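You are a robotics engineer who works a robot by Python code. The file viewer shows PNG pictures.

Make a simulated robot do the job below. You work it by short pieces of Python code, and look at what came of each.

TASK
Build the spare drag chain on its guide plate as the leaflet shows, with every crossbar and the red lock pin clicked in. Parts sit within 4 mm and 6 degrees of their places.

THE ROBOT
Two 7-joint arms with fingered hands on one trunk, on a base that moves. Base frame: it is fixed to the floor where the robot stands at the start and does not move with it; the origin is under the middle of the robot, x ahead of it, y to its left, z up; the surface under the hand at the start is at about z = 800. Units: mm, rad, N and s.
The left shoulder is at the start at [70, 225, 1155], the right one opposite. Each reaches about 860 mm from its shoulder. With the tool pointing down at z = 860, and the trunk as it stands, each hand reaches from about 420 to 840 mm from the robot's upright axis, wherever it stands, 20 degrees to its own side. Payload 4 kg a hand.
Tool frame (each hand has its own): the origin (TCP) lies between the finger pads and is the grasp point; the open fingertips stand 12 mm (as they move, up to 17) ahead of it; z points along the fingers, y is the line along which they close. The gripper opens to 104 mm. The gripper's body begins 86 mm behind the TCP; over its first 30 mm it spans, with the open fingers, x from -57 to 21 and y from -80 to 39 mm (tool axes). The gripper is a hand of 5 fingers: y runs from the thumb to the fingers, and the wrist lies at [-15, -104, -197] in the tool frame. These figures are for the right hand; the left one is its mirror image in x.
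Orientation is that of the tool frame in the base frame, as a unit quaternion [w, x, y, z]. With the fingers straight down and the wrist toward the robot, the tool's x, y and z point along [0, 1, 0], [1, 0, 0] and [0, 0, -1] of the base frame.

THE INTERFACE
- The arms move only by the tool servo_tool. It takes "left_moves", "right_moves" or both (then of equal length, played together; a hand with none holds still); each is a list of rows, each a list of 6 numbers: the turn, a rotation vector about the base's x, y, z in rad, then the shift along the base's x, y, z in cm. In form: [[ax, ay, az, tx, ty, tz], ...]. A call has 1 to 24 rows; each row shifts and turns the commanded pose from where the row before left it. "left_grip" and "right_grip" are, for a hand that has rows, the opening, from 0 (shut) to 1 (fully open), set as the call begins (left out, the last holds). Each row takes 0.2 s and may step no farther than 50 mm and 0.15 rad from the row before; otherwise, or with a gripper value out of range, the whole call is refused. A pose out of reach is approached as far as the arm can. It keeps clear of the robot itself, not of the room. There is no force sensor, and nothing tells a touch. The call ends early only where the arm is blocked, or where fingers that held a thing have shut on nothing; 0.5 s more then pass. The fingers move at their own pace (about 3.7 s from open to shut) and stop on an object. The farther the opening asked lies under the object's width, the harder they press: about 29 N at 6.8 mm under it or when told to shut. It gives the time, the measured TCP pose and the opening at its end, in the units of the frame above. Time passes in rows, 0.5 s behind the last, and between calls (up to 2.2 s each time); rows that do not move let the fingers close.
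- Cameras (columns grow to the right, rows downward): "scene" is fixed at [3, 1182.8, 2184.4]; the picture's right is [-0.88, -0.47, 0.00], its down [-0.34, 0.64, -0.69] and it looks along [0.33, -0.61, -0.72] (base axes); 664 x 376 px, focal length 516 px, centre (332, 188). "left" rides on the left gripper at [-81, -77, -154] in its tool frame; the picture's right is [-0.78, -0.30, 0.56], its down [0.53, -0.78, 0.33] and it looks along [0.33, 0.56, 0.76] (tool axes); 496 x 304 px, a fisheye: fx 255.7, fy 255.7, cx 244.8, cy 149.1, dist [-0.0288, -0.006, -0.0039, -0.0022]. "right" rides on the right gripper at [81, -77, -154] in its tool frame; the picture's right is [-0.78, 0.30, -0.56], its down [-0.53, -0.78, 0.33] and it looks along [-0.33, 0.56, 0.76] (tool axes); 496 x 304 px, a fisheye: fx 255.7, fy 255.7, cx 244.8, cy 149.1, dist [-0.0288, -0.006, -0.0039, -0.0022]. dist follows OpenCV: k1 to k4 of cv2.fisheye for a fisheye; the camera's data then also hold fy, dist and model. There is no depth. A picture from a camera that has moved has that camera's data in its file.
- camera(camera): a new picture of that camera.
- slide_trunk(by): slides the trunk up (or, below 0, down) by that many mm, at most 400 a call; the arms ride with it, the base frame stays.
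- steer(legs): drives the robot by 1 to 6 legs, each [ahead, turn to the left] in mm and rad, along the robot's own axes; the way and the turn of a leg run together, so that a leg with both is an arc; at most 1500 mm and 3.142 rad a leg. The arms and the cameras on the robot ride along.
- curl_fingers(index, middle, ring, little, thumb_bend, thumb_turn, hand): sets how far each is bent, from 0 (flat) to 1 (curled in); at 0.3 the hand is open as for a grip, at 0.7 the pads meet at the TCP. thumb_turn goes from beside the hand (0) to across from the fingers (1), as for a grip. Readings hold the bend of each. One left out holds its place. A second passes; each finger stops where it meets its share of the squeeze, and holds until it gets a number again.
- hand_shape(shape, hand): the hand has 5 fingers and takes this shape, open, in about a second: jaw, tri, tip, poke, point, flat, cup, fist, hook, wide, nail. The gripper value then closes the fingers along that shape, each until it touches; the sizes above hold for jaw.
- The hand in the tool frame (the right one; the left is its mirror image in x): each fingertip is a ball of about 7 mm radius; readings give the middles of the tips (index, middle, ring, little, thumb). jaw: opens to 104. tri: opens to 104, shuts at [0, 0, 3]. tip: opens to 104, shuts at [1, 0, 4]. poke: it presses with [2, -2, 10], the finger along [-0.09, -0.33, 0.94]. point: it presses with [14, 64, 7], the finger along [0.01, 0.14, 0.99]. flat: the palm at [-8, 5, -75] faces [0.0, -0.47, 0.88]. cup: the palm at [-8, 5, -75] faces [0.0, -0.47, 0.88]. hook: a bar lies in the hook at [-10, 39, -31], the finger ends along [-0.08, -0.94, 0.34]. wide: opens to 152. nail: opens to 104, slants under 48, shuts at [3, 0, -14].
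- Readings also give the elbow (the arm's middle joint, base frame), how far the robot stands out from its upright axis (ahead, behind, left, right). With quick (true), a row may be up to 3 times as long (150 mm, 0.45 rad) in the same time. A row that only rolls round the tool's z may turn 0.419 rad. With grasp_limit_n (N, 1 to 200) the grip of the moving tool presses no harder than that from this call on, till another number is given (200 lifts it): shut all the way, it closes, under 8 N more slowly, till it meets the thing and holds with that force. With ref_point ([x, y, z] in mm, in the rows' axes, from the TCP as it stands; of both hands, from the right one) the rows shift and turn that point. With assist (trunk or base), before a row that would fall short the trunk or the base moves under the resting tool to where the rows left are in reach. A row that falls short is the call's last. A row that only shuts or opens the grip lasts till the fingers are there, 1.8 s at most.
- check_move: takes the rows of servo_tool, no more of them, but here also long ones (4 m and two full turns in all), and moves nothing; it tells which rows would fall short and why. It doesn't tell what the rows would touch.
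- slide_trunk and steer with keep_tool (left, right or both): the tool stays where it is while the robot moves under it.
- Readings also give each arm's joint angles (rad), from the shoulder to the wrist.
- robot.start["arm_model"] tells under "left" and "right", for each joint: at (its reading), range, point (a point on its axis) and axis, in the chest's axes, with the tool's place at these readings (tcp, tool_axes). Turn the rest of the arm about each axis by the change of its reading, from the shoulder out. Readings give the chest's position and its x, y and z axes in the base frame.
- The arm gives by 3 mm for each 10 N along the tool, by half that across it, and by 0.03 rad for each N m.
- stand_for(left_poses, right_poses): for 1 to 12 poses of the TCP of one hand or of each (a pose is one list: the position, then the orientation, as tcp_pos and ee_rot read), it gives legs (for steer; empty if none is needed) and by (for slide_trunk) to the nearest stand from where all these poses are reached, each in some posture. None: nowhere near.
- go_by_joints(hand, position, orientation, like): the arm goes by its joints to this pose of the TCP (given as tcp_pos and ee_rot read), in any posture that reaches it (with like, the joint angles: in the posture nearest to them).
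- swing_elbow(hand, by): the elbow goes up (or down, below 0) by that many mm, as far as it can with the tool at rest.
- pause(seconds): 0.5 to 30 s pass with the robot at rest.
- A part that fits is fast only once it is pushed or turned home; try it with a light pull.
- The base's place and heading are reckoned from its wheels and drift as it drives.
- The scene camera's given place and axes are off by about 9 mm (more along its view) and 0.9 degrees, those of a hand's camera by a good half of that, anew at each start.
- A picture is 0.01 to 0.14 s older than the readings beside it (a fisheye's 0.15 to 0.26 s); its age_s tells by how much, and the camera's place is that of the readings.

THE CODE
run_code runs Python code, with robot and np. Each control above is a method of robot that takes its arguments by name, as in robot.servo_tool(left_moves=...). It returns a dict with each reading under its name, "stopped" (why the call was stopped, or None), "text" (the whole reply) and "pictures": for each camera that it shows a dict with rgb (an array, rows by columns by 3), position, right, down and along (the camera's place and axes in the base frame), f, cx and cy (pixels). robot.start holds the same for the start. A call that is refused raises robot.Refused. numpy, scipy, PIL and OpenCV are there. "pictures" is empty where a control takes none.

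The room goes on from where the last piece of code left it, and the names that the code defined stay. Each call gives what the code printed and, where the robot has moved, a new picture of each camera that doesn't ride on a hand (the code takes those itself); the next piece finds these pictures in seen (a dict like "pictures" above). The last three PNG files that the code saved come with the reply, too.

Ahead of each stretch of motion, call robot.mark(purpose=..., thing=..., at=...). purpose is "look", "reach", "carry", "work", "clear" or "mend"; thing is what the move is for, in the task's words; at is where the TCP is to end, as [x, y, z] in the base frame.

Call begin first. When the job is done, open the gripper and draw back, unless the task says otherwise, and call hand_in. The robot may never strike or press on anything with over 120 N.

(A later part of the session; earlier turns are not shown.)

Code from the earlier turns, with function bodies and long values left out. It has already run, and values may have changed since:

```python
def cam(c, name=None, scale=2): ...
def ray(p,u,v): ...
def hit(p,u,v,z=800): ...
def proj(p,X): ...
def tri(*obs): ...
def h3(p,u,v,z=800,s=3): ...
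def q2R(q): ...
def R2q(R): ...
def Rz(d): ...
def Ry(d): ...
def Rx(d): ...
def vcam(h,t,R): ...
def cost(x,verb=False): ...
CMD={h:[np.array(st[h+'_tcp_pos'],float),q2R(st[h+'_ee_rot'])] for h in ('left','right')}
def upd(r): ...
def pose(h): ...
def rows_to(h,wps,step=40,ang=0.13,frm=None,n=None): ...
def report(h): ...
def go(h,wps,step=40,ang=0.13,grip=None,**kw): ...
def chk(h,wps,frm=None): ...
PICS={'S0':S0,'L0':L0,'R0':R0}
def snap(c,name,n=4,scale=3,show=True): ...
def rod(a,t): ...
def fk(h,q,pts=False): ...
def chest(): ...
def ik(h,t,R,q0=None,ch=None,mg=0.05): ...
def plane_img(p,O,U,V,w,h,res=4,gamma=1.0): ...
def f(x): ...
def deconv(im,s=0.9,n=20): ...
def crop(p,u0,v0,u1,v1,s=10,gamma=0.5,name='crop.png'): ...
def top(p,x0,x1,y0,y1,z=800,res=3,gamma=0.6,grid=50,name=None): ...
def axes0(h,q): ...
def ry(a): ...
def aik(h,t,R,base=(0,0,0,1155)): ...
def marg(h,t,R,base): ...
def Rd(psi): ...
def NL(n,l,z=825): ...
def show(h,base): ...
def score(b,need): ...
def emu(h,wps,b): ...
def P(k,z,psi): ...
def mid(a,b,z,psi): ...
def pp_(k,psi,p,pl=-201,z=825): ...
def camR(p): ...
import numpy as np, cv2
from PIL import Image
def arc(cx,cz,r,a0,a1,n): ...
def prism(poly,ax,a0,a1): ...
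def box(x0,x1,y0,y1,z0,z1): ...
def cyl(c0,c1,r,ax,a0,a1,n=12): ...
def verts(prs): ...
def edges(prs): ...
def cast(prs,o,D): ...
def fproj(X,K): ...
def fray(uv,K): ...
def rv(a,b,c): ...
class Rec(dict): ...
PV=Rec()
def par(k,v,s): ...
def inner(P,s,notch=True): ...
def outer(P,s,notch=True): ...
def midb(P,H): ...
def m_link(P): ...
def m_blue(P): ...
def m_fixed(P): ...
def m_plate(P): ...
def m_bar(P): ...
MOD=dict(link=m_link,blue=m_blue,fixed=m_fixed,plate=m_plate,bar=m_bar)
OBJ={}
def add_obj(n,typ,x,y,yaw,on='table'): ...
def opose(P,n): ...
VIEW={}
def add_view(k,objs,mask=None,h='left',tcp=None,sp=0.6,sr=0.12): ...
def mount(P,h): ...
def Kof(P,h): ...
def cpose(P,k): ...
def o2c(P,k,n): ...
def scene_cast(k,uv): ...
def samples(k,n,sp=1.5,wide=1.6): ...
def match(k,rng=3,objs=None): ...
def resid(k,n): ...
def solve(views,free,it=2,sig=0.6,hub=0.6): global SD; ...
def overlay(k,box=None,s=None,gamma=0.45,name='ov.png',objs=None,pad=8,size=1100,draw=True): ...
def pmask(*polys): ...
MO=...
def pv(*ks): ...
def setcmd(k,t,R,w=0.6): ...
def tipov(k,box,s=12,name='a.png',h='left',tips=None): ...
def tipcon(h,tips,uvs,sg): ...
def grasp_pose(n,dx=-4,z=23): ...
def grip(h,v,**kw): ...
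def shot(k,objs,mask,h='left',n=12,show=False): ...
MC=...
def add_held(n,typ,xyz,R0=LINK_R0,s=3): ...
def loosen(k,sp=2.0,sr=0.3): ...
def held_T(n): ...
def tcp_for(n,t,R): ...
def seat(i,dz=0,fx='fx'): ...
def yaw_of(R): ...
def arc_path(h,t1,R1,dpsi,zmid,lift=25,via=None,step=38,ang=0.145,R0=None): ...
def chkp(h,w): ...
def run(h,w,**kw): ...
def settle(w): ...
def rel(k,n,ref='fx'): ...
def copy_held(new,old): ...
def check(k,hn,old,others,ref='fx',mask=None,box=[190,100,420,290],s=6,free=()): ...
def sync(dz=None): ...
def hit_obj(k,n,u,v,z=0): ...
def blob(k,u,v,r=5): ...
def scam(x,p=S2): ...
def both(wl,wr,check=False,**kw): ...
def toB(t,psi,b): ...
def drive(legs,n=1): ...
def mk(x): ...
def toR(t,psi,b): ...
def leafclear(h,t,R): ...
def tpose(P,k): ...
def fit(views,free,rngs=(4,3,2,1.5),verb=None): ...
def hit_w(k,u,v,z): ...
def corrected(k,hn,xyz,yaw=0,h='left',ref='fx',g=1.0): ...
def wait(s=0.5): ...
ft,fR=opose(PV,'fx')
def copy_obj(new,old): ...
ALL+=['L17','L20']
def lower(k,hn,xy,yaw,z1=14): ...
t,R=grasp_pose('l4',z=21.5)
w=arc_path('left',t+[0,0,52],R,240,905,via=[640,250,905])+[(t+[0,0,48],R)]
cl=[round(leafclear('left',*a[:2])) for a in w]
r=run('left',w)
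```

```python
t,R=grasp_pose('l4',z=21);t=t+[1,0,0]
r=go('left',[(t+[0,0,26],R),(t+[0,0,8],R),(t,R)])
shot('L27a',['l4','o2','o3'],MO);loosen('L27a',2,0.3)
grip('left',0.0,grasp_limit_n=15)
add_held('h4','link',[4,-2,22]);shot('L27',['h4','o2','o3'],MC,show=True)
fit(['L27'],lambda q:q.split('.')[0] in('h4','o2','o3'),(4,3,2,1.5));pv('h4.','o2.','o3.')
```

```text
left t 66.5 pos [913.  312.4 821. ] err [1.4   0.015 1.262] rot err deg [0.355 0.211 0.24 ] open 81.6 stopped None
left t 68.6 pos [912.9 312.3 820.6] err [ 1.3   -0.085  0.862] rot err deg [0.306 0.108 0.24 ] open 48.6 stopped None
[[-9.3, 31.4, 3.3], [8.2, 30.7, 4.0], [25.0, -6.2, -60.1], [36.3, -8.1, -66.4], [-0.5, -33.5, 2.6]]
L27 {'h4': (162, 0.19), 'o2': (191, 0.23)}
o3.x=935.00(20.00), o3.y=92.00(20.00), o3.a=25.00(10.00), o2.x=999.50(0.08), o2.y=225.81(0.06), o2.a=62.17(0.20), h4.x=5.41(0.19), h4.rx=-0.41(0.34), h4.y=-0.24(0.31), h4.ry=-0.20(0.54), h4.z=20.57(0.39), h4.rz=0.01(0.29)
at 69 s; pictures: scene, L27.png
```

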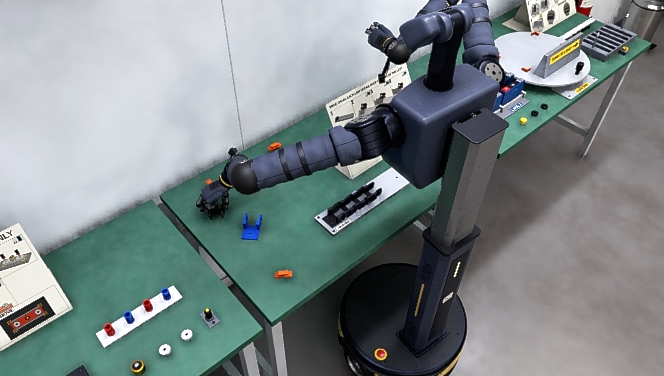

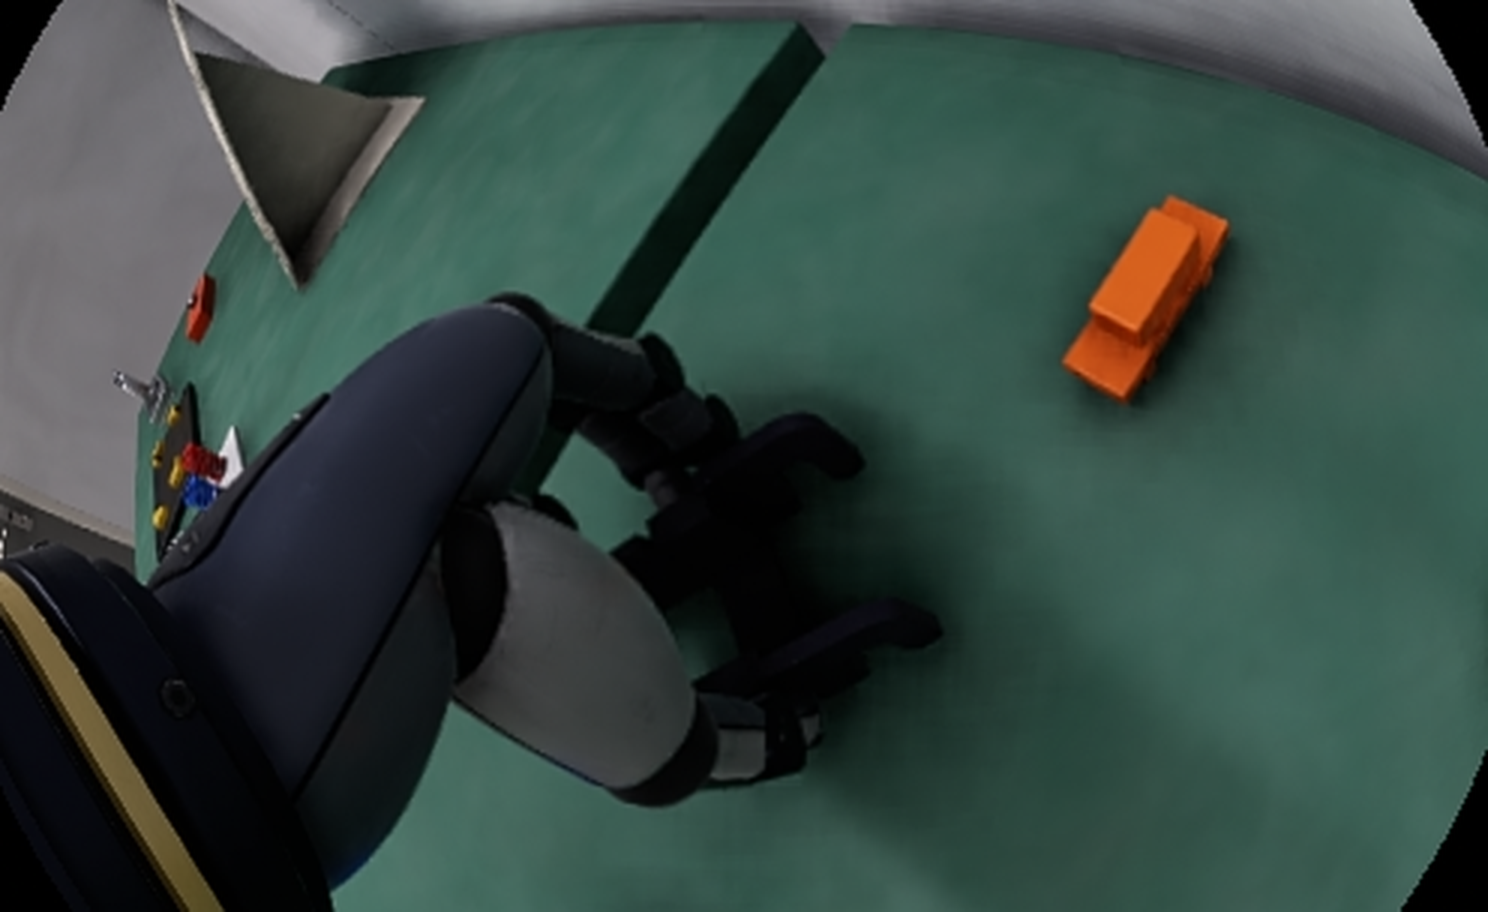

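```python
def carry(w,hn,k,split=11,mask=None):
    assert chkp('left',w)
    cl=[round(leafclear('left',*a[:2])) for a in w];assert min(cl)>=12,cl
    r=go('left',w[:split],step=49,ang=0.1495)
    copy_held(hn+'m',hn);shot(k,[hn+'m'],MC if mask is None else mask,n=6);fit([k],lambda q:q.split('.')[0]==hn+'m',(4,3,2));pv(hn+'m.')
    assert not r['stopped'] and PV[hn+'m.z']-PV[hn+'.z']<4
    return go('left',w[split:],step=49,ang=0.1495)
t,R=tcp_for('h4',*seat(4,47))
w=arc_path('left',t+[0,0,4],R,-240,912,via=[640,250,912])+[(t,R)]
robot.mark(purpose='carry',thing='fourth chain link',at=tcp_for('h4',*seat(4))[0].tolist())
r=carry(w,'h4','L28');wait()
check('L29','h4b','h4m',['fx','pl','c1d','c2b','c3'],free=['c3'],box=[190,20,496,304],s=5);print(rel('L29','c3'))
```

```text
32 every row is in reach
left t 71.3 pos [794.7 260.5 898.1] err [ 0.48  -1.546  1.575] rot err deg [ 0.085 -0.477  0.224] open 48.2 stopped None
L28 {'h4m': (323, 0.2)}
h4m.x=5.49(0.12), h4m.rx=-0.51(0.14), h4m.y=-0.67(0.16), h4m.ry=-0.05(0.25), h4m.z=21.16(0.26), h4m.rz=-0.56(0.11)
left t 75.8 pos [447.1 -50.1 880.4] err [ 1.296 -0.653  0.302] rot err deg [-0.242  0.34   0.416] open 47.6 stopped None
L29 {'fx': (213, 0.14), 'pl': (289, 0.12), 'c1d': (308, 0.1), 'c2b': (328, 0.13), 'c3': (361, 0.14), 'h4b': (303, 0.21)}
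h4b.x=5.82(0.13), h4b.rx=-0.41(0.16), h4b.y=-0.63(0.18), h4b.ry=-0.02(0.27), h4b.z=21.02(0.28), h4b.rz=0.12(0.13)
L29.dx=-0.48(0.12), L29.rx=-0.10(0.05), L29.dy=-0.49(0.10), L29.ry=0.15(0.07), L29.dz=0.32(0.15), L29.rz=0.23(0.03)
rel (array([225.121,   0.478,  47.319]), array([-0.183, -0.382,  0.334]))
(array([168.549,  -0.88 ,  -0.   ]), array([ 0.   , -0.   , -0.575]))
at 76 s; pictures: scene, a.png
```

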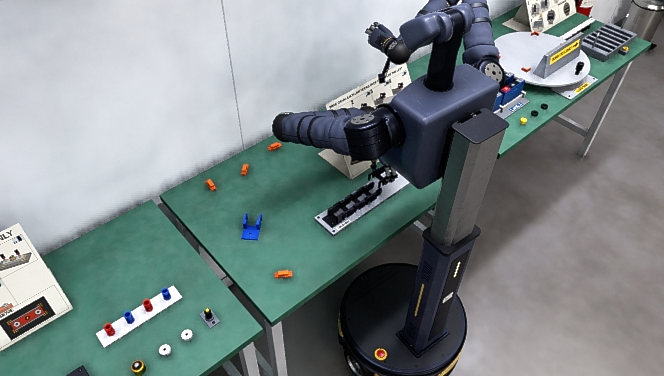

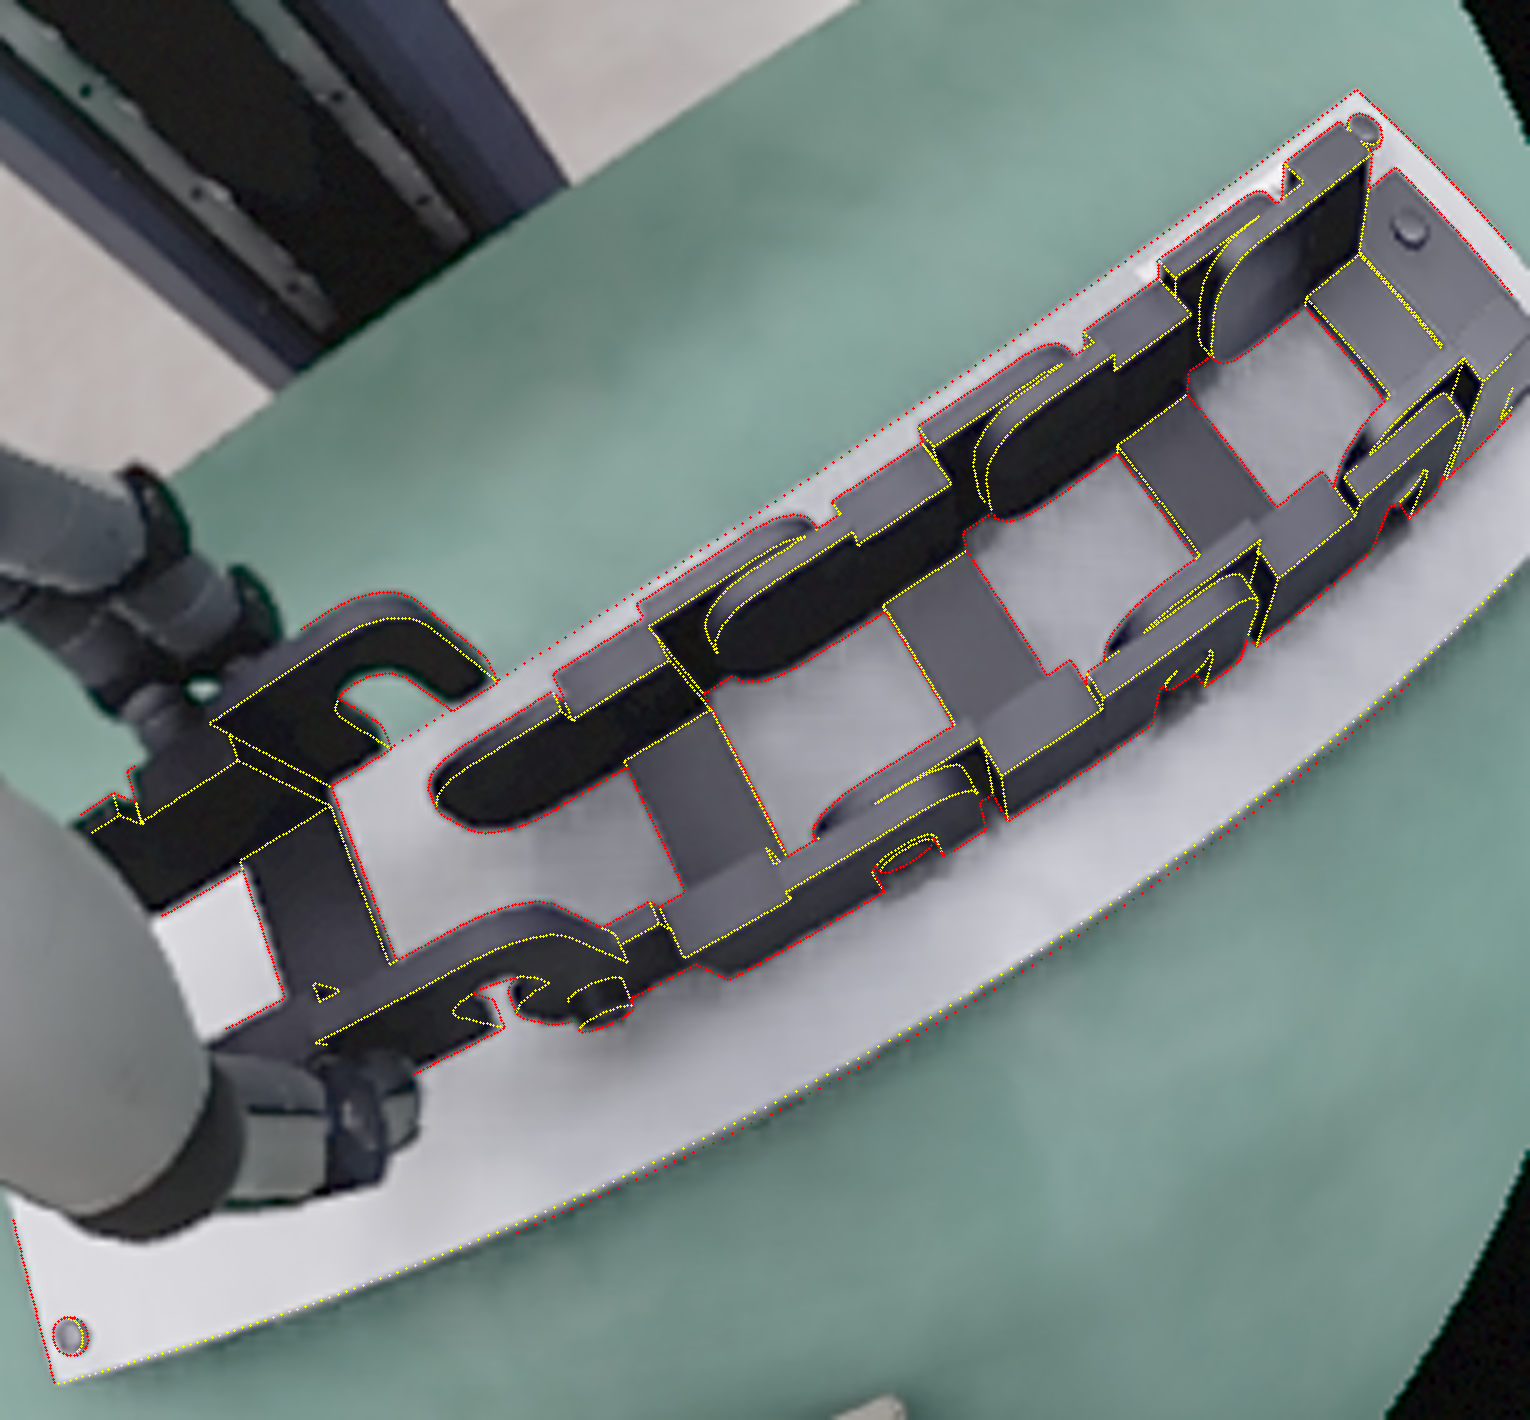

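```python
t,R=corrected('L29','h4b',[224.3,-1.3,0],0)
go('left',[(t+[0,0,42],R),(t+[0,0,38],R),(t+[0,0,36],R)]);wait()
check('L30','h4c','h4b',['fx','pl','c1d','c2b','c3'],free=['c3'],s=0);print(rel('L30','c3'))
```

```text
left t 77.2 pos [444.7 -49.3 870.3] err [ 0.331 -1.146  1.48 ] rot err deg [-0.237  0.015  0.339] open 47.6 stopped None
L30 {'fx': (217, 0.12), 'pl': (303, 0.15), 'c1d': (320, 0.11), 'c2b': (345, 0.12), 'c3': (374, 0.18), 'h4c': (310, 0.19)}
h4c.x=5.84(0.12), h4c.rx=-0.51(0.15), h4c.y=-0.54(0.18), h4c.ry=-0.10(0.26), h4c.z=21.17(0.28), h4c.rz=0.08(0.13)
L30.dx=0.10(0.10), L30.rx=-0.12(0.05), L30.dy=0.35(0.09), L30.ry=0.07(0.07), L30.dz=0.14(0.13), L30.rz=0.22(0.03)
rel (array([223.681,  -1.194,  35.886]), array([ 0.052,  0.061, -0.075]))
(array([168.506,  -0.809,  -0.   ]), array([ 0.   , -0.   , -0.557]))
at 78 s; pictures: scene
```

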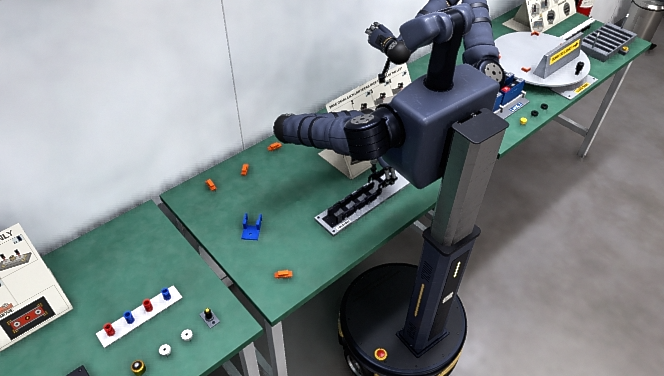

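```python
t,R=CMD['left']
go('left',[(t+fR@[0.3,0,-2],R),(t+fR@[0.4,0,-5],R),(t+fR@[0.5,0.1,-18],R,4.5),(t+fR@[0.5,0.7,-30],R,4),(t+fR@[0.5,0.7,-31],R)])
check('L31','h4d','h4c',['fx','pl','c1d','c2b','c3'],free=['c3','c2b'],s=0);print(rel('L31','c2b'),rel('L31','c3'))
```

```text
left t 80.0 pos [445.9 -50.6 839.7] err [ 1.059 -1.727  1.88 ] rot err deg [-0.302  0.11   0.339] open 48.1 stopped None
L31 {'fx': (209, 0.1), 'pl': (334, 0.13), 'c1d': (350, 0.11), 'c2b': (430, 0.14), 'c3': (362, 0.17), 'h4d': (208, 0.22)}
h4d.x=5.06(0.17), h4d.rx=0.66(0.23), h4d.y=-1.93(0.23), h4d.ry=0.07(0.46), h4d.z=19.69(0.34), h4d.rz=-0.13(0.26)
L31.dx=-0.05(0.09), L31.rx=-0.14(0.05), L31.dy=-0.20(0.10), L31.ry=0.12(0.06), L31.dz=0.72(0.11), L31.rz=0.20(0.03)
rel (array([223.882,   1.145,   7.008]), array([ 1.169, -0.131,  0.124]))
(array([112.35 ,   0.271,  -0.   ]), array([ 0.   ,  0.   , -0.934])) (array([168.447,  -0.722,  -0.   ]), array([ 0.   , -0.   , -0.251]))
at 80 s; pictures: scene
```

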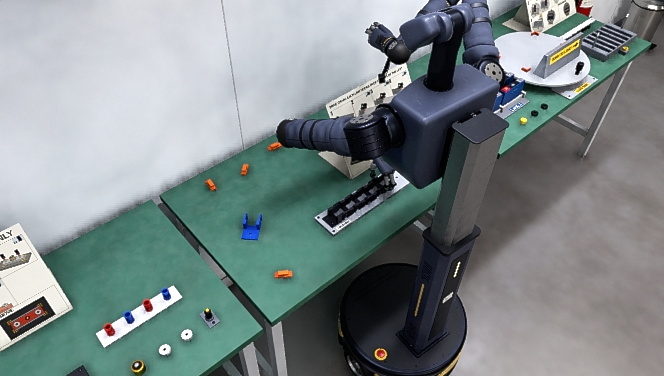

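```python
t,R=CMD['left']
go('left',[(t+fR@[-0.2,0,-5.6],R,2.9)])
robot.mark(purpose='clear',thing='fourth chain link',at=(CMD['left'][0]+[0,0,40]).tolist())
grip('left',0.78)
add_obj('c4','link',*seat(4)[0][:2],PV['fx.a'],'plate')
CH=['c1d','c2b','c3','c4']
shot('L32',['fx','pl']+CH,MO)
fit(['L32'],lambda q:q.split('.')[0] in('L32','c3','c4'),(3,2,1.5))
for n in CH: print(n,rel('L32',n))
overlay('L32',[100,20,496,304],4,name='a.png');
```

```text
left t 80.7 pos [444.6 -49.6 834.7] err [-0.313 -0.914  2.48 ] rot err deg [-0.302  0.11   0.339] open 48.1 stopped None
left t 82.2 pos [445.4 -50.  832.9] err [ 0.487 -1.314  0.68 ] rot err deg [-0.302  0.11   0.339] open 84.0 stopped None
[[-8.0, 48.7, 3.9], [8.2, 47.8, 4.8], [24.9, -5.3, -57.4], [35.8, -8.4, -61.9], [-0.4, -49.7, 2.5]]
L32 {'fx': (202, 0.11), 'pl': (306, 0.14), 'c1d': (356, 0.11), 'c2b': (436, 0.16), 'c3': (372, 0.16), 'c4': (182, 0.26)}
c1d (array([56.317,  0.715, -0.   ]), array([ 0.   ,  0.   , -0.148]))
c2b (array([112.35 ,   0.271,  -0.   ]), array([-0.   ,  0.   , -0.934]))
c3 (array([168.209,  -0.647,  -0.   ]), array([-0.  , -0.  , -0.21]))
c4 (array([223.825,  -0.145,  -0.   ]), array([-0.  ,  0.  , -0.03]))
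at 82 s; pictures: scene, a.png
```

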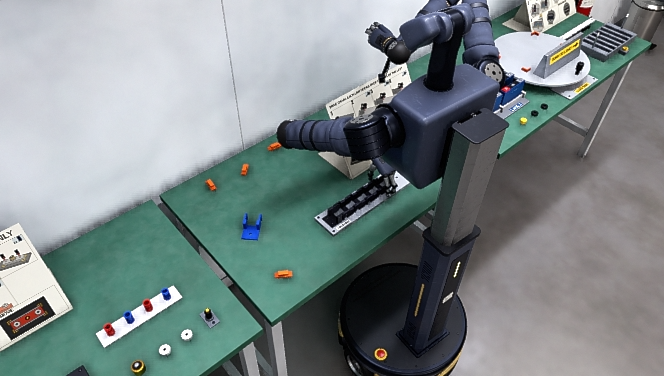

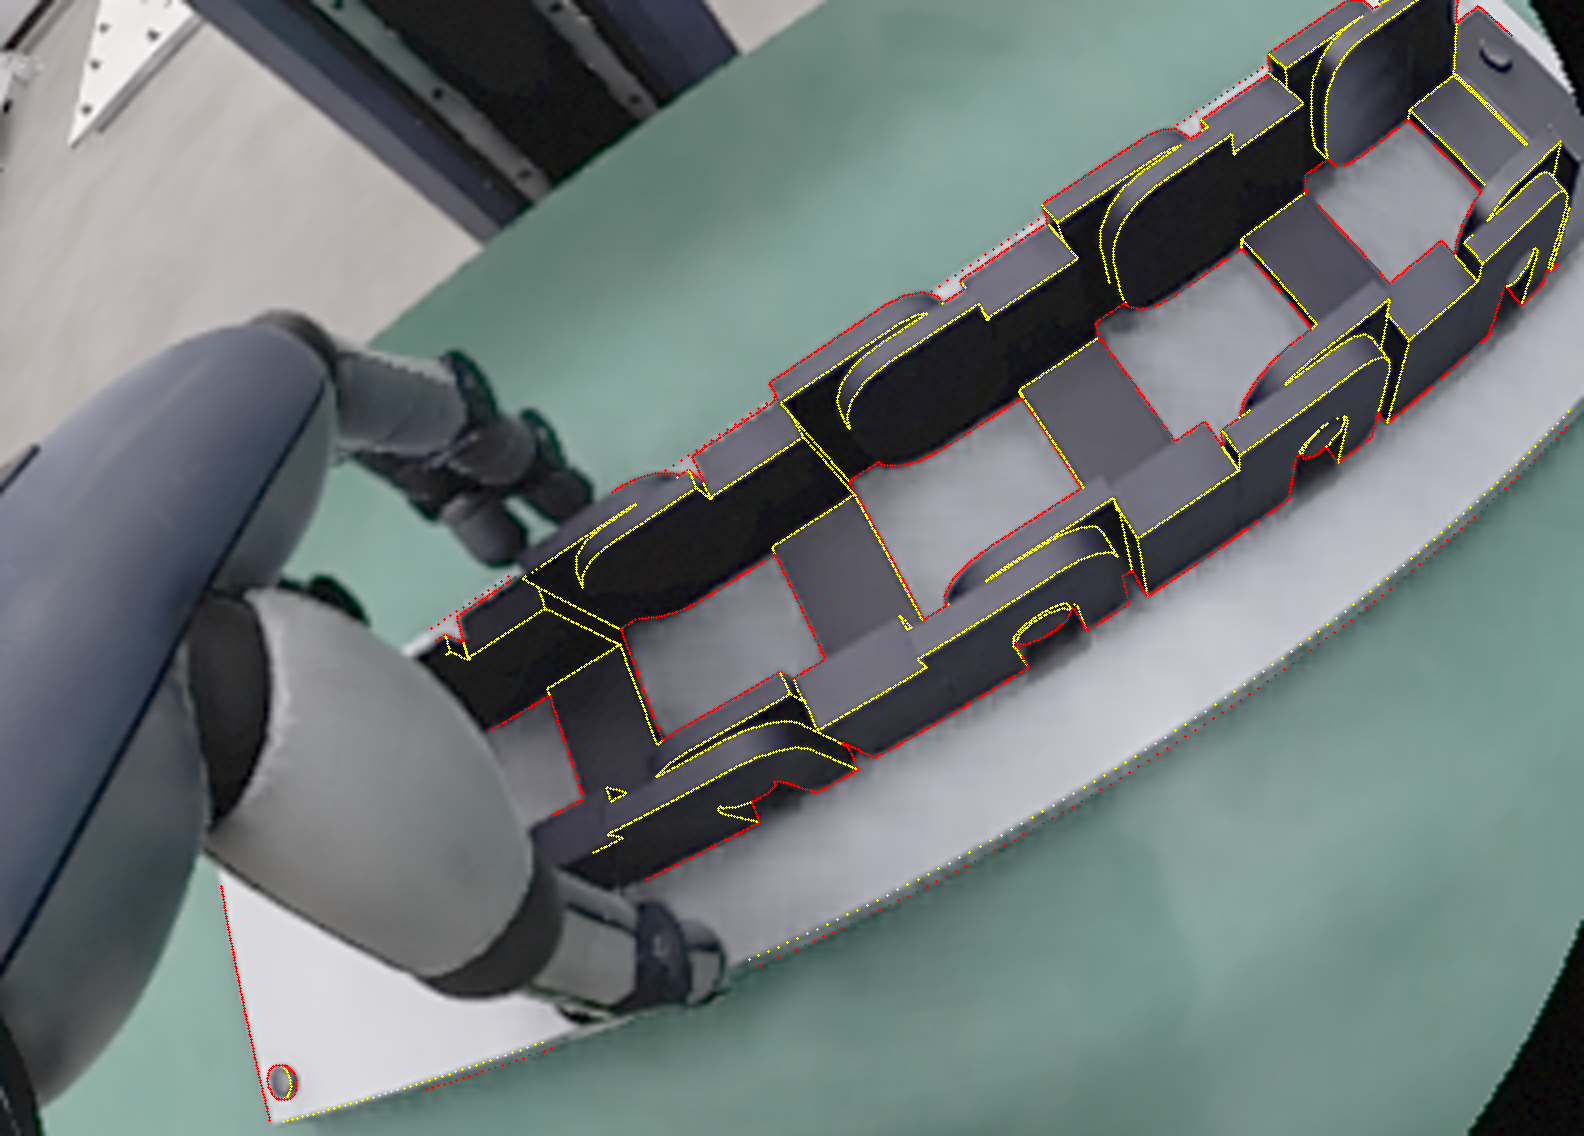

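```python
ALL+=['L22','L26','L27','L30','L32']
fit(ALL,lambda k:True,(3,1.5,1.5));pv('E0.','fx.','bl.','zt','px1','sx1');pv('o1.','o2.','o3.','o4.');pv('L26.','L27.','L32.')
t,R=grasp_pose('bl',dx=-3,z=22)
w=arc_path('left',t+[0,0,52],R,224,905,via=[570,190,905])+[(t+[0,0,48],R)]
cl=[round(leafclear('left',*a[:2])) for a in w];print(min(cl));assert min(cl)>=12
robot.mark(purpose='reach',thing='blue end piece of the chain',at=t.tolist())
r=run('left',w);print(r['left_joint angles'])
copy_obj('bl2','bl');shot('L33',['bl2','o2','o3'],MO,show=True);loosen('L33',1.2,0.3)
fit(['L33'],lambda q:q.split('.')[0] in('bl2',),(6,4,3,2,1.5));pv('bl2.')
```

```text
L32 {'fx': (202, 0.11), 'pl': (303, 0.1), 'c1d': (360, 0.09), 'c2b': (433, 0.16), 'c3': (374, 0.15), 'c4': (177, 0.23)}
px1=349.32(0.62), sx1=339.81(0.60), zt=799.13(0.81), fx.x=524.09(0.36), fx.y=154.29(0.34), fx.a=-110.84(0.08), bl.x=758.25(0.46), bl.y=317.80(0.44), bl.a=113.56(0.18), E0.x=2.17(0.50), E0.y=0.75(0.51), E0.a=-0.27(0.08)
o1.x=560.43(0.62), o1.y=434.55(0.61), o1.a=124.99(0.46), o3.x=941.73(1.66), o3.y=93.76(2.65), o3.a=24.66(2.61), o4.x=909.27(1.16), o4.y=-63.83(0.83), o4.a=-30.67(1.62), o2.x=1000.23(0.66), o2.y=225.95(0.56), o2.a=62.47(0.21)
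L26.dx=0.94(0.59), L26.rx=-0.00(0.20), L26.dy=-0.12(0.57), L26.ry=0.07(0.19), L26.dz=1.48(0.39), L26.rz=-0.02(0.17), L27.dx=0.33(0.51), L27.rx=-0.01(0.12), L27.dy=-0.03(0.51), L27.ry=-0.01(0.11), L27.dz=0.23(0.49), L27.rz=0.03(0.11), L32.dx=0.41(0.35), L32.rx=0.02(0.06), L32.dy=0.31(0.36), L32.ry=0.12(0.07), L32.dz=-0.19(0.24), L32.rz=0.11(0.06)
54
31 every row is in reach
left t 89.4 pos [759.3 314.6 870.4] err [-0.154 -0.453  1.274] rot err deg [0.317 0.066 0.364] open 84.0 stopped None
[1.26, 1.491, -2.094, 2.133, 0.297, -1.134, 2.091]
L33 {'bl2': (342, 0.27), 'o2': (56, 0.28), 'o3': (45, 0.54)}
bl2.x=757.02(0.08), bl2.y=318.82(0.14), bl2.a=113.34(0.15)
at 89 s; pictures: scene, L33.png
```

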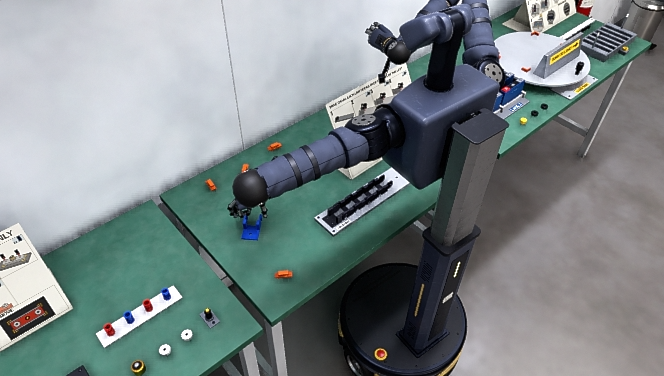

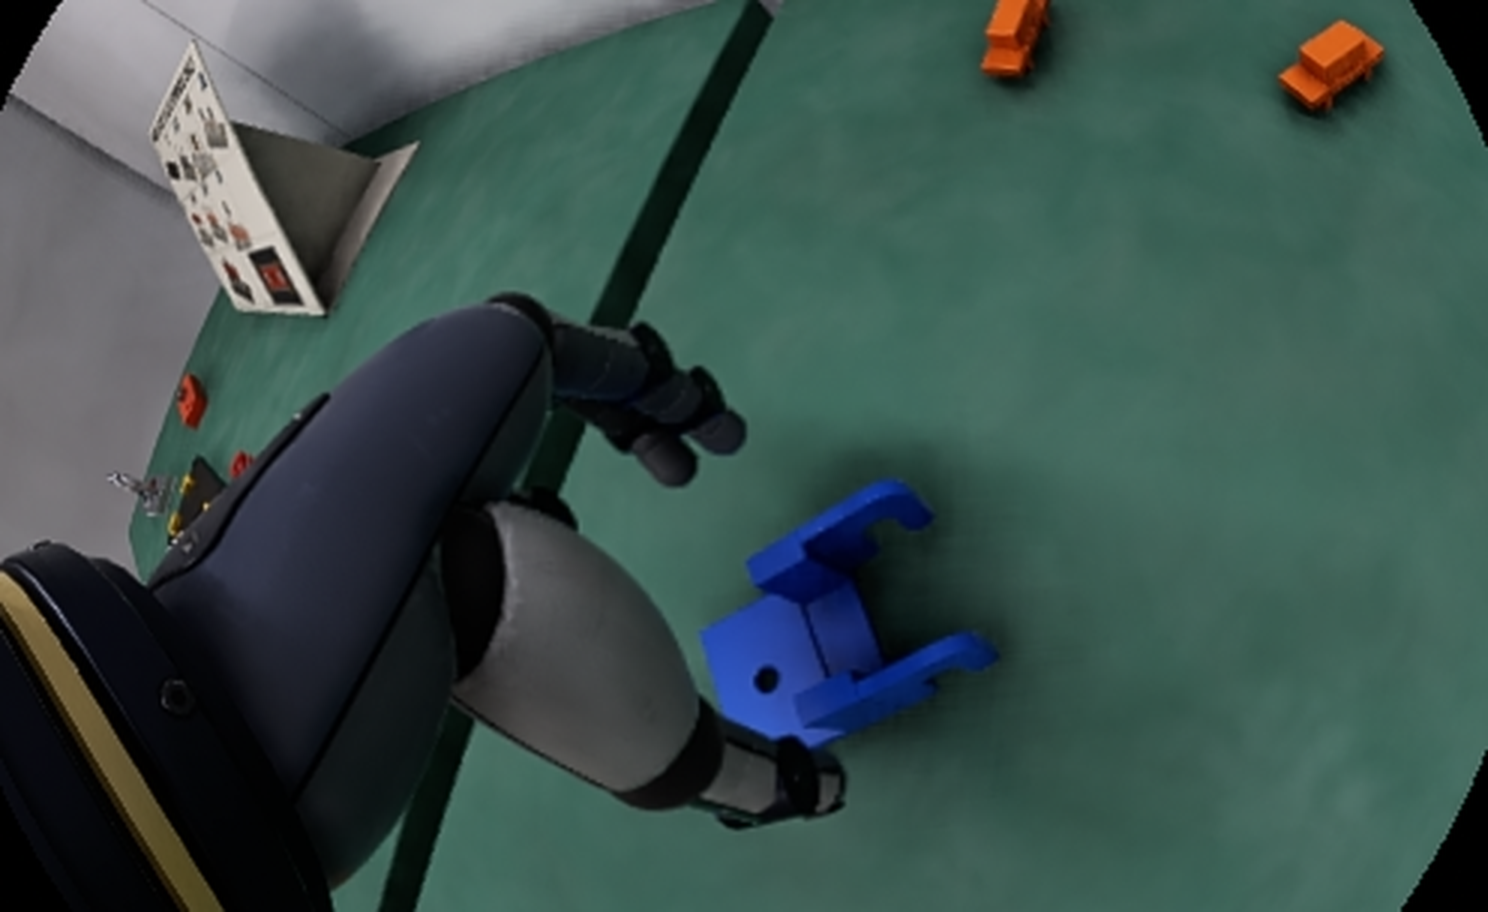

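```python
def ortho(k,n,x0,x1,y0,y1,z,res=12,gamma=0.6,grid=5):
    t,R,K=o2c(PV,k,n);a,b=np.meshgrid(x0+(np.arange(int((x1-x0)*res))+.5)/res,y1-(np.arange(int((y1-y0)*res))+.5)/res)
    uv=fproj(np.stack([a,b,a*0+z],-1)@R.T+t,K).astype(np.float32)
    im=(np.clip(cv2.remap(np.asarray(PICS[k]['rgb'],np.float32),uv[...,0],uv[...,1],cv2.INTER_CUBIC)/255,0,1)**gamma*255).astype(np.uint8)
    for x in range(int(np.ceil(x0/grid))*grid,int(x1)+1,grid):
        for y in range(int(np.ceil(y0/grid))*grid,int(y1)+1,grid): cv2.circle(im,(int((x-x0)*res),int((y1-y)*res)),2,(255,255,0),-1)
    return im
Image.fromarray(np.hstack([ortho('L33','bl2',15,45,-15,15,PV['bt']),ortho('L13','fx',295,325,-15,15,0),ortho('L12','fx',295,325,-15,15,0),ortho('L14','fx',295,325,-15,15,0)])).save('b.png')
t,R=grasp_pose('bl2',dx=-3,z=22)
r=go('left',[(t+[0,0,26],R),(t+[0,0,8],R),(t,R)])
grip('left',0.0,grasp_limit_n=15)
add_held('h5','blue',[3,-2,22]);shot('L34',['h5','o3'],MC)
fit(['L34'],lambda q:q.split('.')[0] in('h5',),(4,3,2,1.5));pv('h5.');overlay('L34',[190,110,340,280],6,name='a.png');
```

```text
left t 90.3 pos [757.4 315.7 821.8] err [-0.804 -0.366  0.674] rot err deg [0.285 0.224 0.484] open 84.0 stopped None
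left t 92.8 pos [757.6 315.7 821.6] err [-0.604 -0.366  0.474] rot err deg [0.317 0.066 0.484] open 47.3 stopped None
[[-8.1, 26.6, 4.2], [8.2, 26.9, 4.0], [24.8, -7.5, -60.8], [35.9, -6.7, -67.1], [0.0, -38.1, 2.4]]
L34 {'h5': (336, 0.28)}
h5.x=1.61(0.15), h5.rx=-0.19(0.25), h5.y=-4.92(0.28), h5.ry=2.12(0.38), h5.z=20.54(0.37), h5.rz=-0.66(0.18)
at 93 s; pictures: scene, b.png, a.png
```

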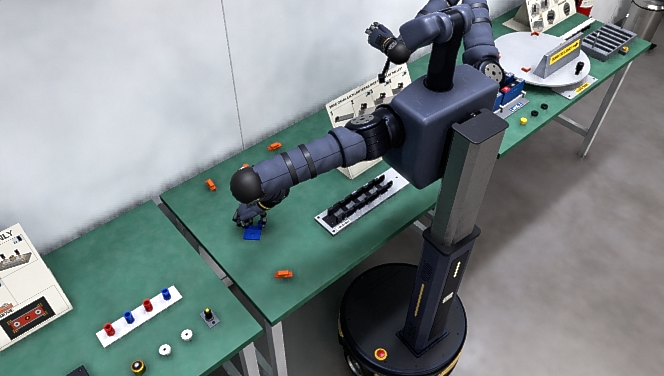

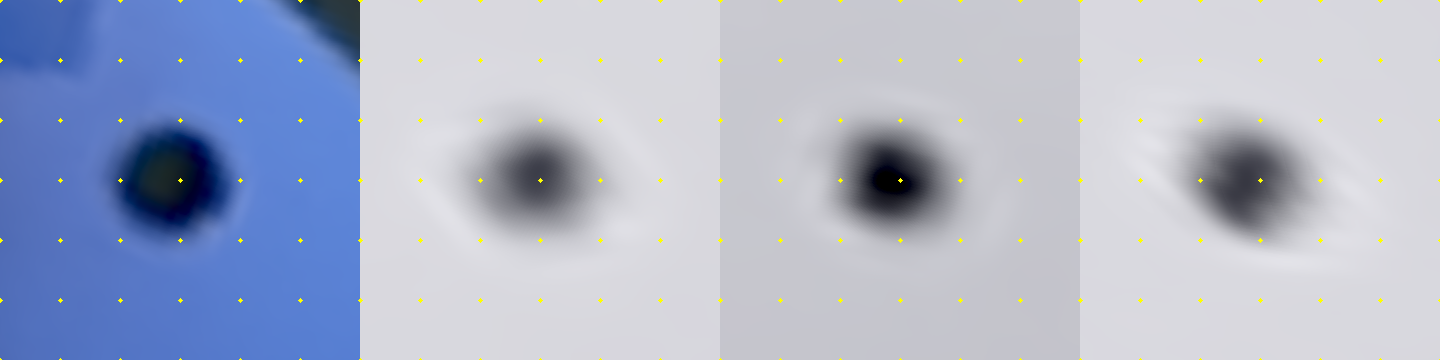

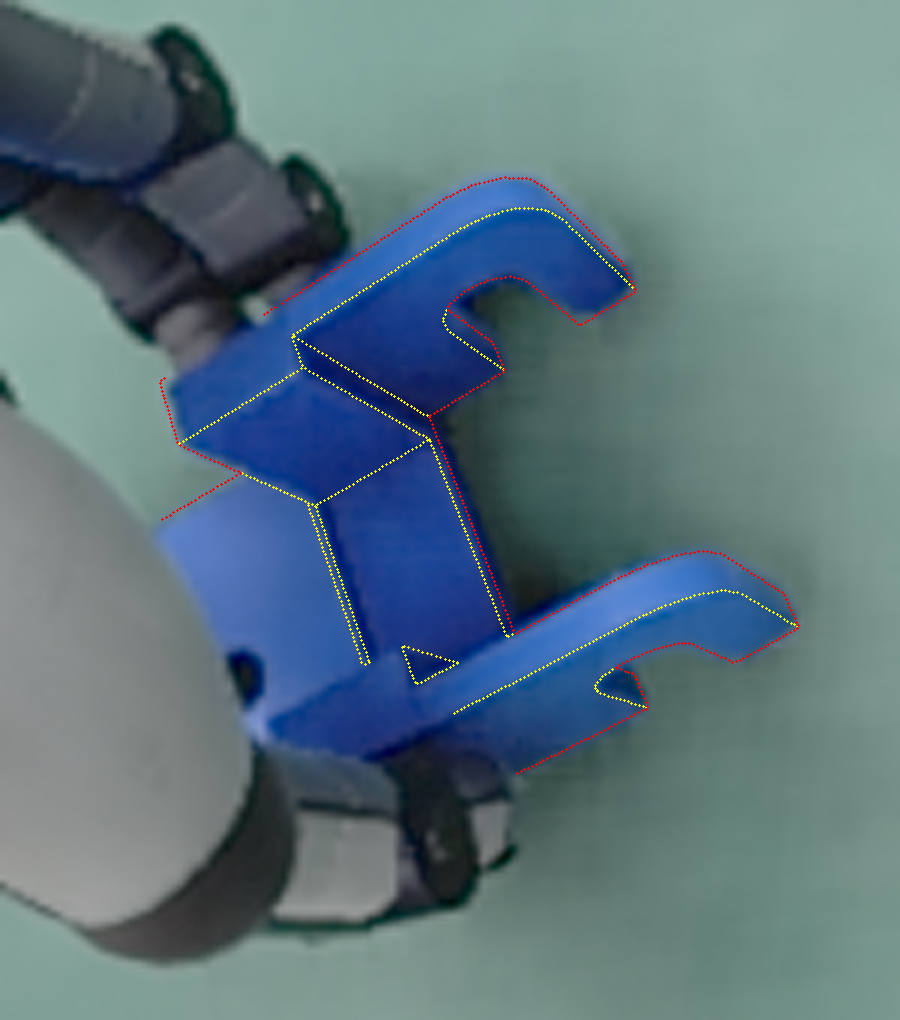

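```python
for k,v in dict(ba=9,bx0=8,bw=26.5,bh=30,bhr=4.7,ph=310,phr=4.4).items(): par(k,v,2)
def m_blue(P): return [box(-P['a'],P['ba'],s*P['y0'],s*P['y1'],0,P['bH']) for s in (1,-1)]+[box(-P['a'],P['bx0'],-P['y0'],P['y0'],0,P['tf'])]+outer(P,1,False)+outer(P,-1,False)+[box(P['bx0'],P['bL'],-P['bw'],P['bw'],0,P['bt'])]
MOD['blue']=m_blue
MOD['bhole']=lambda P:[cyl(P['bh'],0,P['bhr'],2,P['bt'],P['bt']+0.02)]
MOD['phole']=lambda P:[cyl(P['ph'],0,P['phr'],2,0,0.02)]
def twin(n,typ): OBJ[n+'_H']=dict(OBJ[n],typ=typ);return n+'_H'
twin('fx','phole')
for k in ('L1','L3','L4','L5','L6'): VIEW[k]['objs'].append(twin('bl','bhole'))
VIEW['L33']['objs'].append(twin('bl2','bhole'));VIEW['L34']['objs'].append(twin('h5','bhole'))
for k in ('L8','L12','L13','L14'): VIEW[k]['objs'].append('fx_H')
ALL+=['L33','L34']
fit(ALL,lambda k:True,(3,2,1.5));pv('ba','bx0','bw','bh','bhr','ph','phr','bH','bt','bL','px1');pv('h5.')
overlay('L34',[190,110,340,280],6,name='b.png');
t,R=tcp_for('h5',*seat(5,48))
w=arc_path('left',t+[0,0,4],R,-224,912,via=[540,170,912])+[(t,R)]
robot.mark(purpose='carry',thing='blue end piece of the chain',at=tcp_for('h5',*seat(5))[0].tolist())
r=carry(w,'h5','L35');wait();print(r['left_joint angles'],r['left_elbow'])
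def checkb(k,hn,old,free=('c4',),box=[130,100,400,304],s=6):
    copy_held(hn,old);shot(k,['fx','pl','fx_H']+CH+[hn,twin(hn,'bhole')],MC);loosen(k,1.5,0.4)
    fit([k],lambda q:q.split('.')[0] in(k,hn)+tuple(free),(4,3,2,1.5))
    pv(hn+'.');pv(k+'.');print('rel',rel(k,hn),'c4',rel(k,'c4'))
    if s: overlay(k,box,s,name='a.png')
checkb('L36','h5b','h5m')
```

```text
L34 {'h5': (339, 0.26)}
px1=349.40(0.59), bL=49.16(0.32), bh=29.76(0.18), bhr=4.45(0.10), bt=5.15(0.16), bH=34.40(0.16), ba=8.57(0.17), bx0=8.83(0.78), bw=27.59(0.14), ph=309.46(0.58), phr=3.92(0.18)
h5.x=1.57(0.31), h5.rx=-0.14(0.24), h5.y=-5.21(0.38), h5.ry=1.59(0.37), h5.z=20.51(0.83), h5.rz=-0.98(0.20)
31 every row is in reach
left t 95.4 pos [661.3 229.1 899.1] err [-0.516 -2.877  1.351] rot err deg [-0.102 -0.32   0.145] open 47.1 stopped None
L35 {'h5m': (376, 0.24)}
h5m.x=0.77(0.10), h5m.rx=-0.37(0.14), h5m.y=-5.06(0.15), h5m.ry=-0.62(0.26), h5m.z=21.81(0.24), h5m.rz=-0.17(0.12)
left t 99.8 pos [ 420.6 -103.8  883.8] err [0.683 0.676 2.366] rot err deg [-0.278  0.24   0.061] open 47.0 stopped None
[1.19, 0.03, -1.869, 1.679, 1.817, -1.244, -1.508] [669.2, 91.6, 1164.2]
L36 {'fx': (92, 0.09), 'pl': (177, 0.1), 'c1d': (179, 0.09), 'c2b': (283, 0.12), 'c3': (332, 0.12), 'c4': (367, 0.13), 'h5b': (374, 0.22), 'h5b_H': (12, 0.25)}
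h5b.x=0.64(0.11), h5b.rx=-0.32(0.15), h5b.y=-5.25(0.14), h5b.ry=-0.38(0.22), h5b.z=21.49(0.23), h5b.rz=-0.42(0.11)
L36.dx=-0.32(0.12), L36.rx=-0.08(0.06), L36.dy=-0.18(0.10), L36.ry=0.12(0.07), L36.dz=-0.34(0.18), L36.rz=0.00(0.03)
rel (array([279.082,   0.392,  47.672]), array([-0.249,  1.797, -0.459])) c4 (array([223.511,  -0.316,  -0.   ]), array([ 0.   ,  0.   , -0.192]))
at 100 s; pictures: scene, b.png, a.png
```

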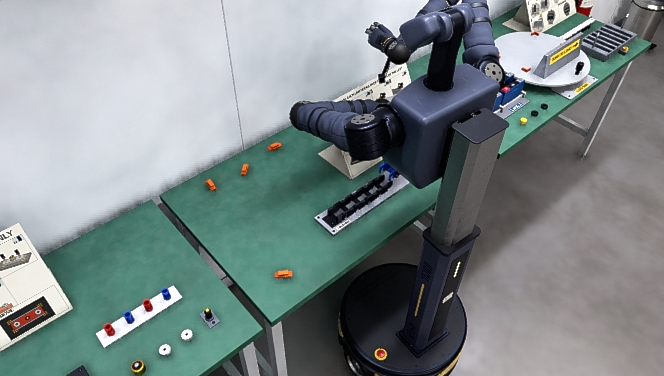

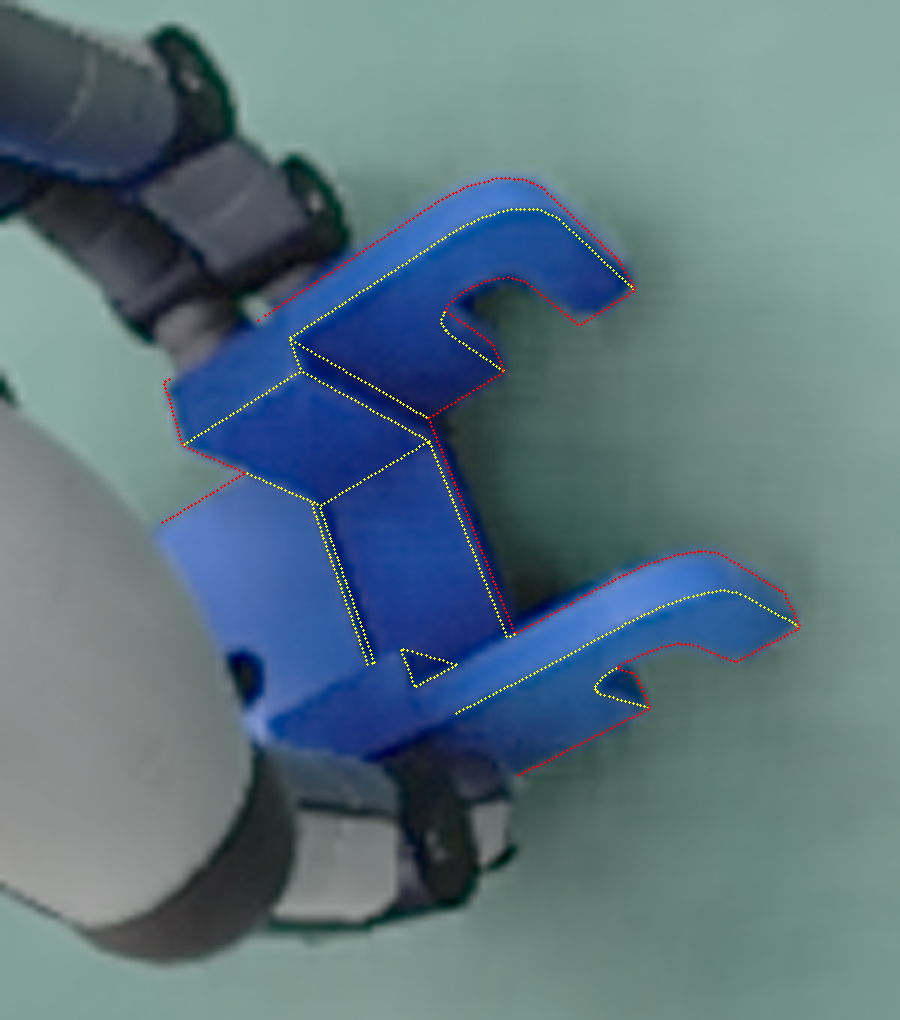

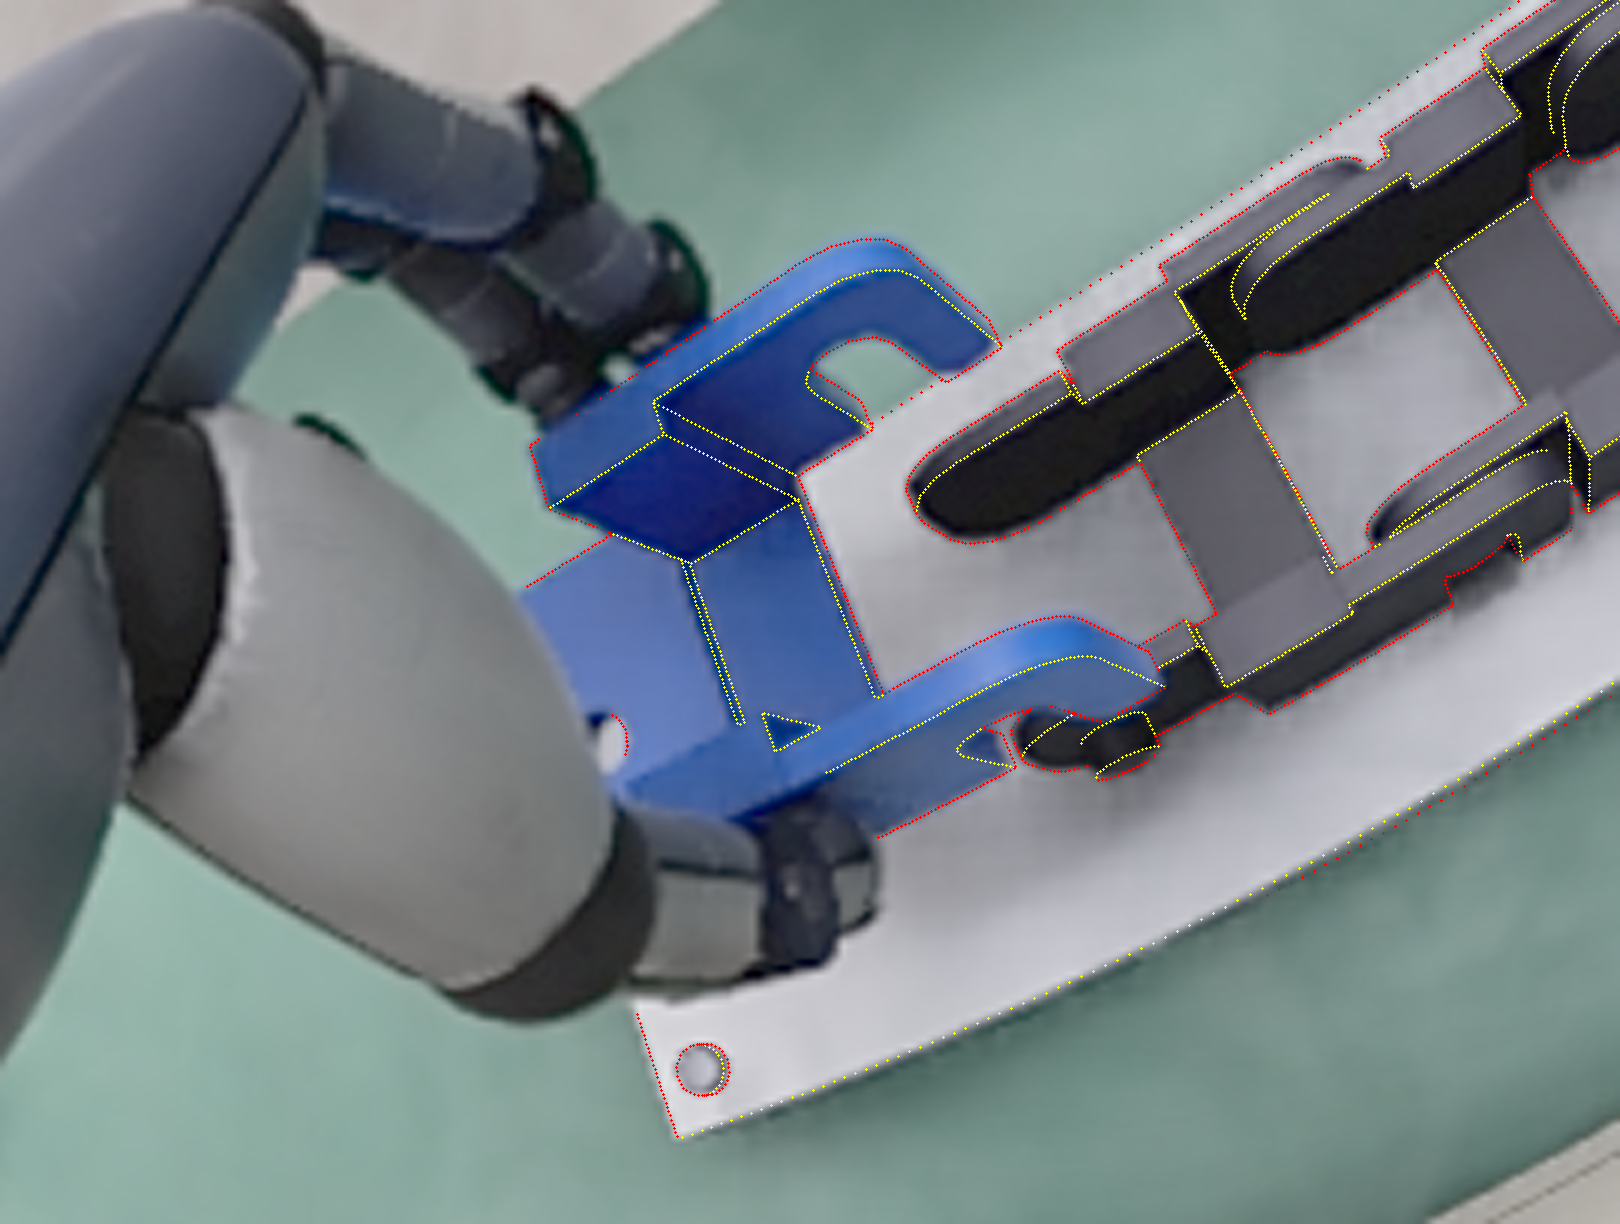

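```python
t,R=corrected('L36','h5b',[279.6,-0.45,0],0)
go('left',[(t+[0,0,42],R),(t+[0,0,38],R),(t+[0,0,36],R)]);wait()
checkb('L37','h5c','h5b',s=0)
```

```text
left t 101.2 pos [ 419.9 -105.1  872.1] err [ 0.826 -1.042  2.378] rot err deg [-0.23  -0.089  0.327] open 47.0 stopped None
L37 {'fx': (63, 0.15), 'pl': (154, 0.08), 'c1d': (167, 0.09), 'c2b': (306, 0.1), 'c3': (357, 0.13), 'c4': (382, 0.15), 'h5c': (378, 0.22), 'h5c_H': (12, 0.24)}
h5c.x=0.59(0.11), h5c.rx=-0.26(0.15), h5c.y=-5.30(0.15), h5c.ry=-0.32(0.23), h5c.z=21.41(0.23), h5c.rz=-0.40(0.12)
L37.dx=-0.58(0.11), L37.rx=-0.08(0.06), L37.dy=0.00(0.09), L37.ry=-0.01(0.07), L37.dz=0.44(0.16), L37.rz=0.00(0.04)
rel (array([279.654,  -0.84 ,  36.637]), array([0.216, 0.016, 0.005])) c4 (array([223.528,  -0.332,  -0.   ]), array([ 0.   ,  0.   , -0.266]))
at 102 s; pictures: scene
```

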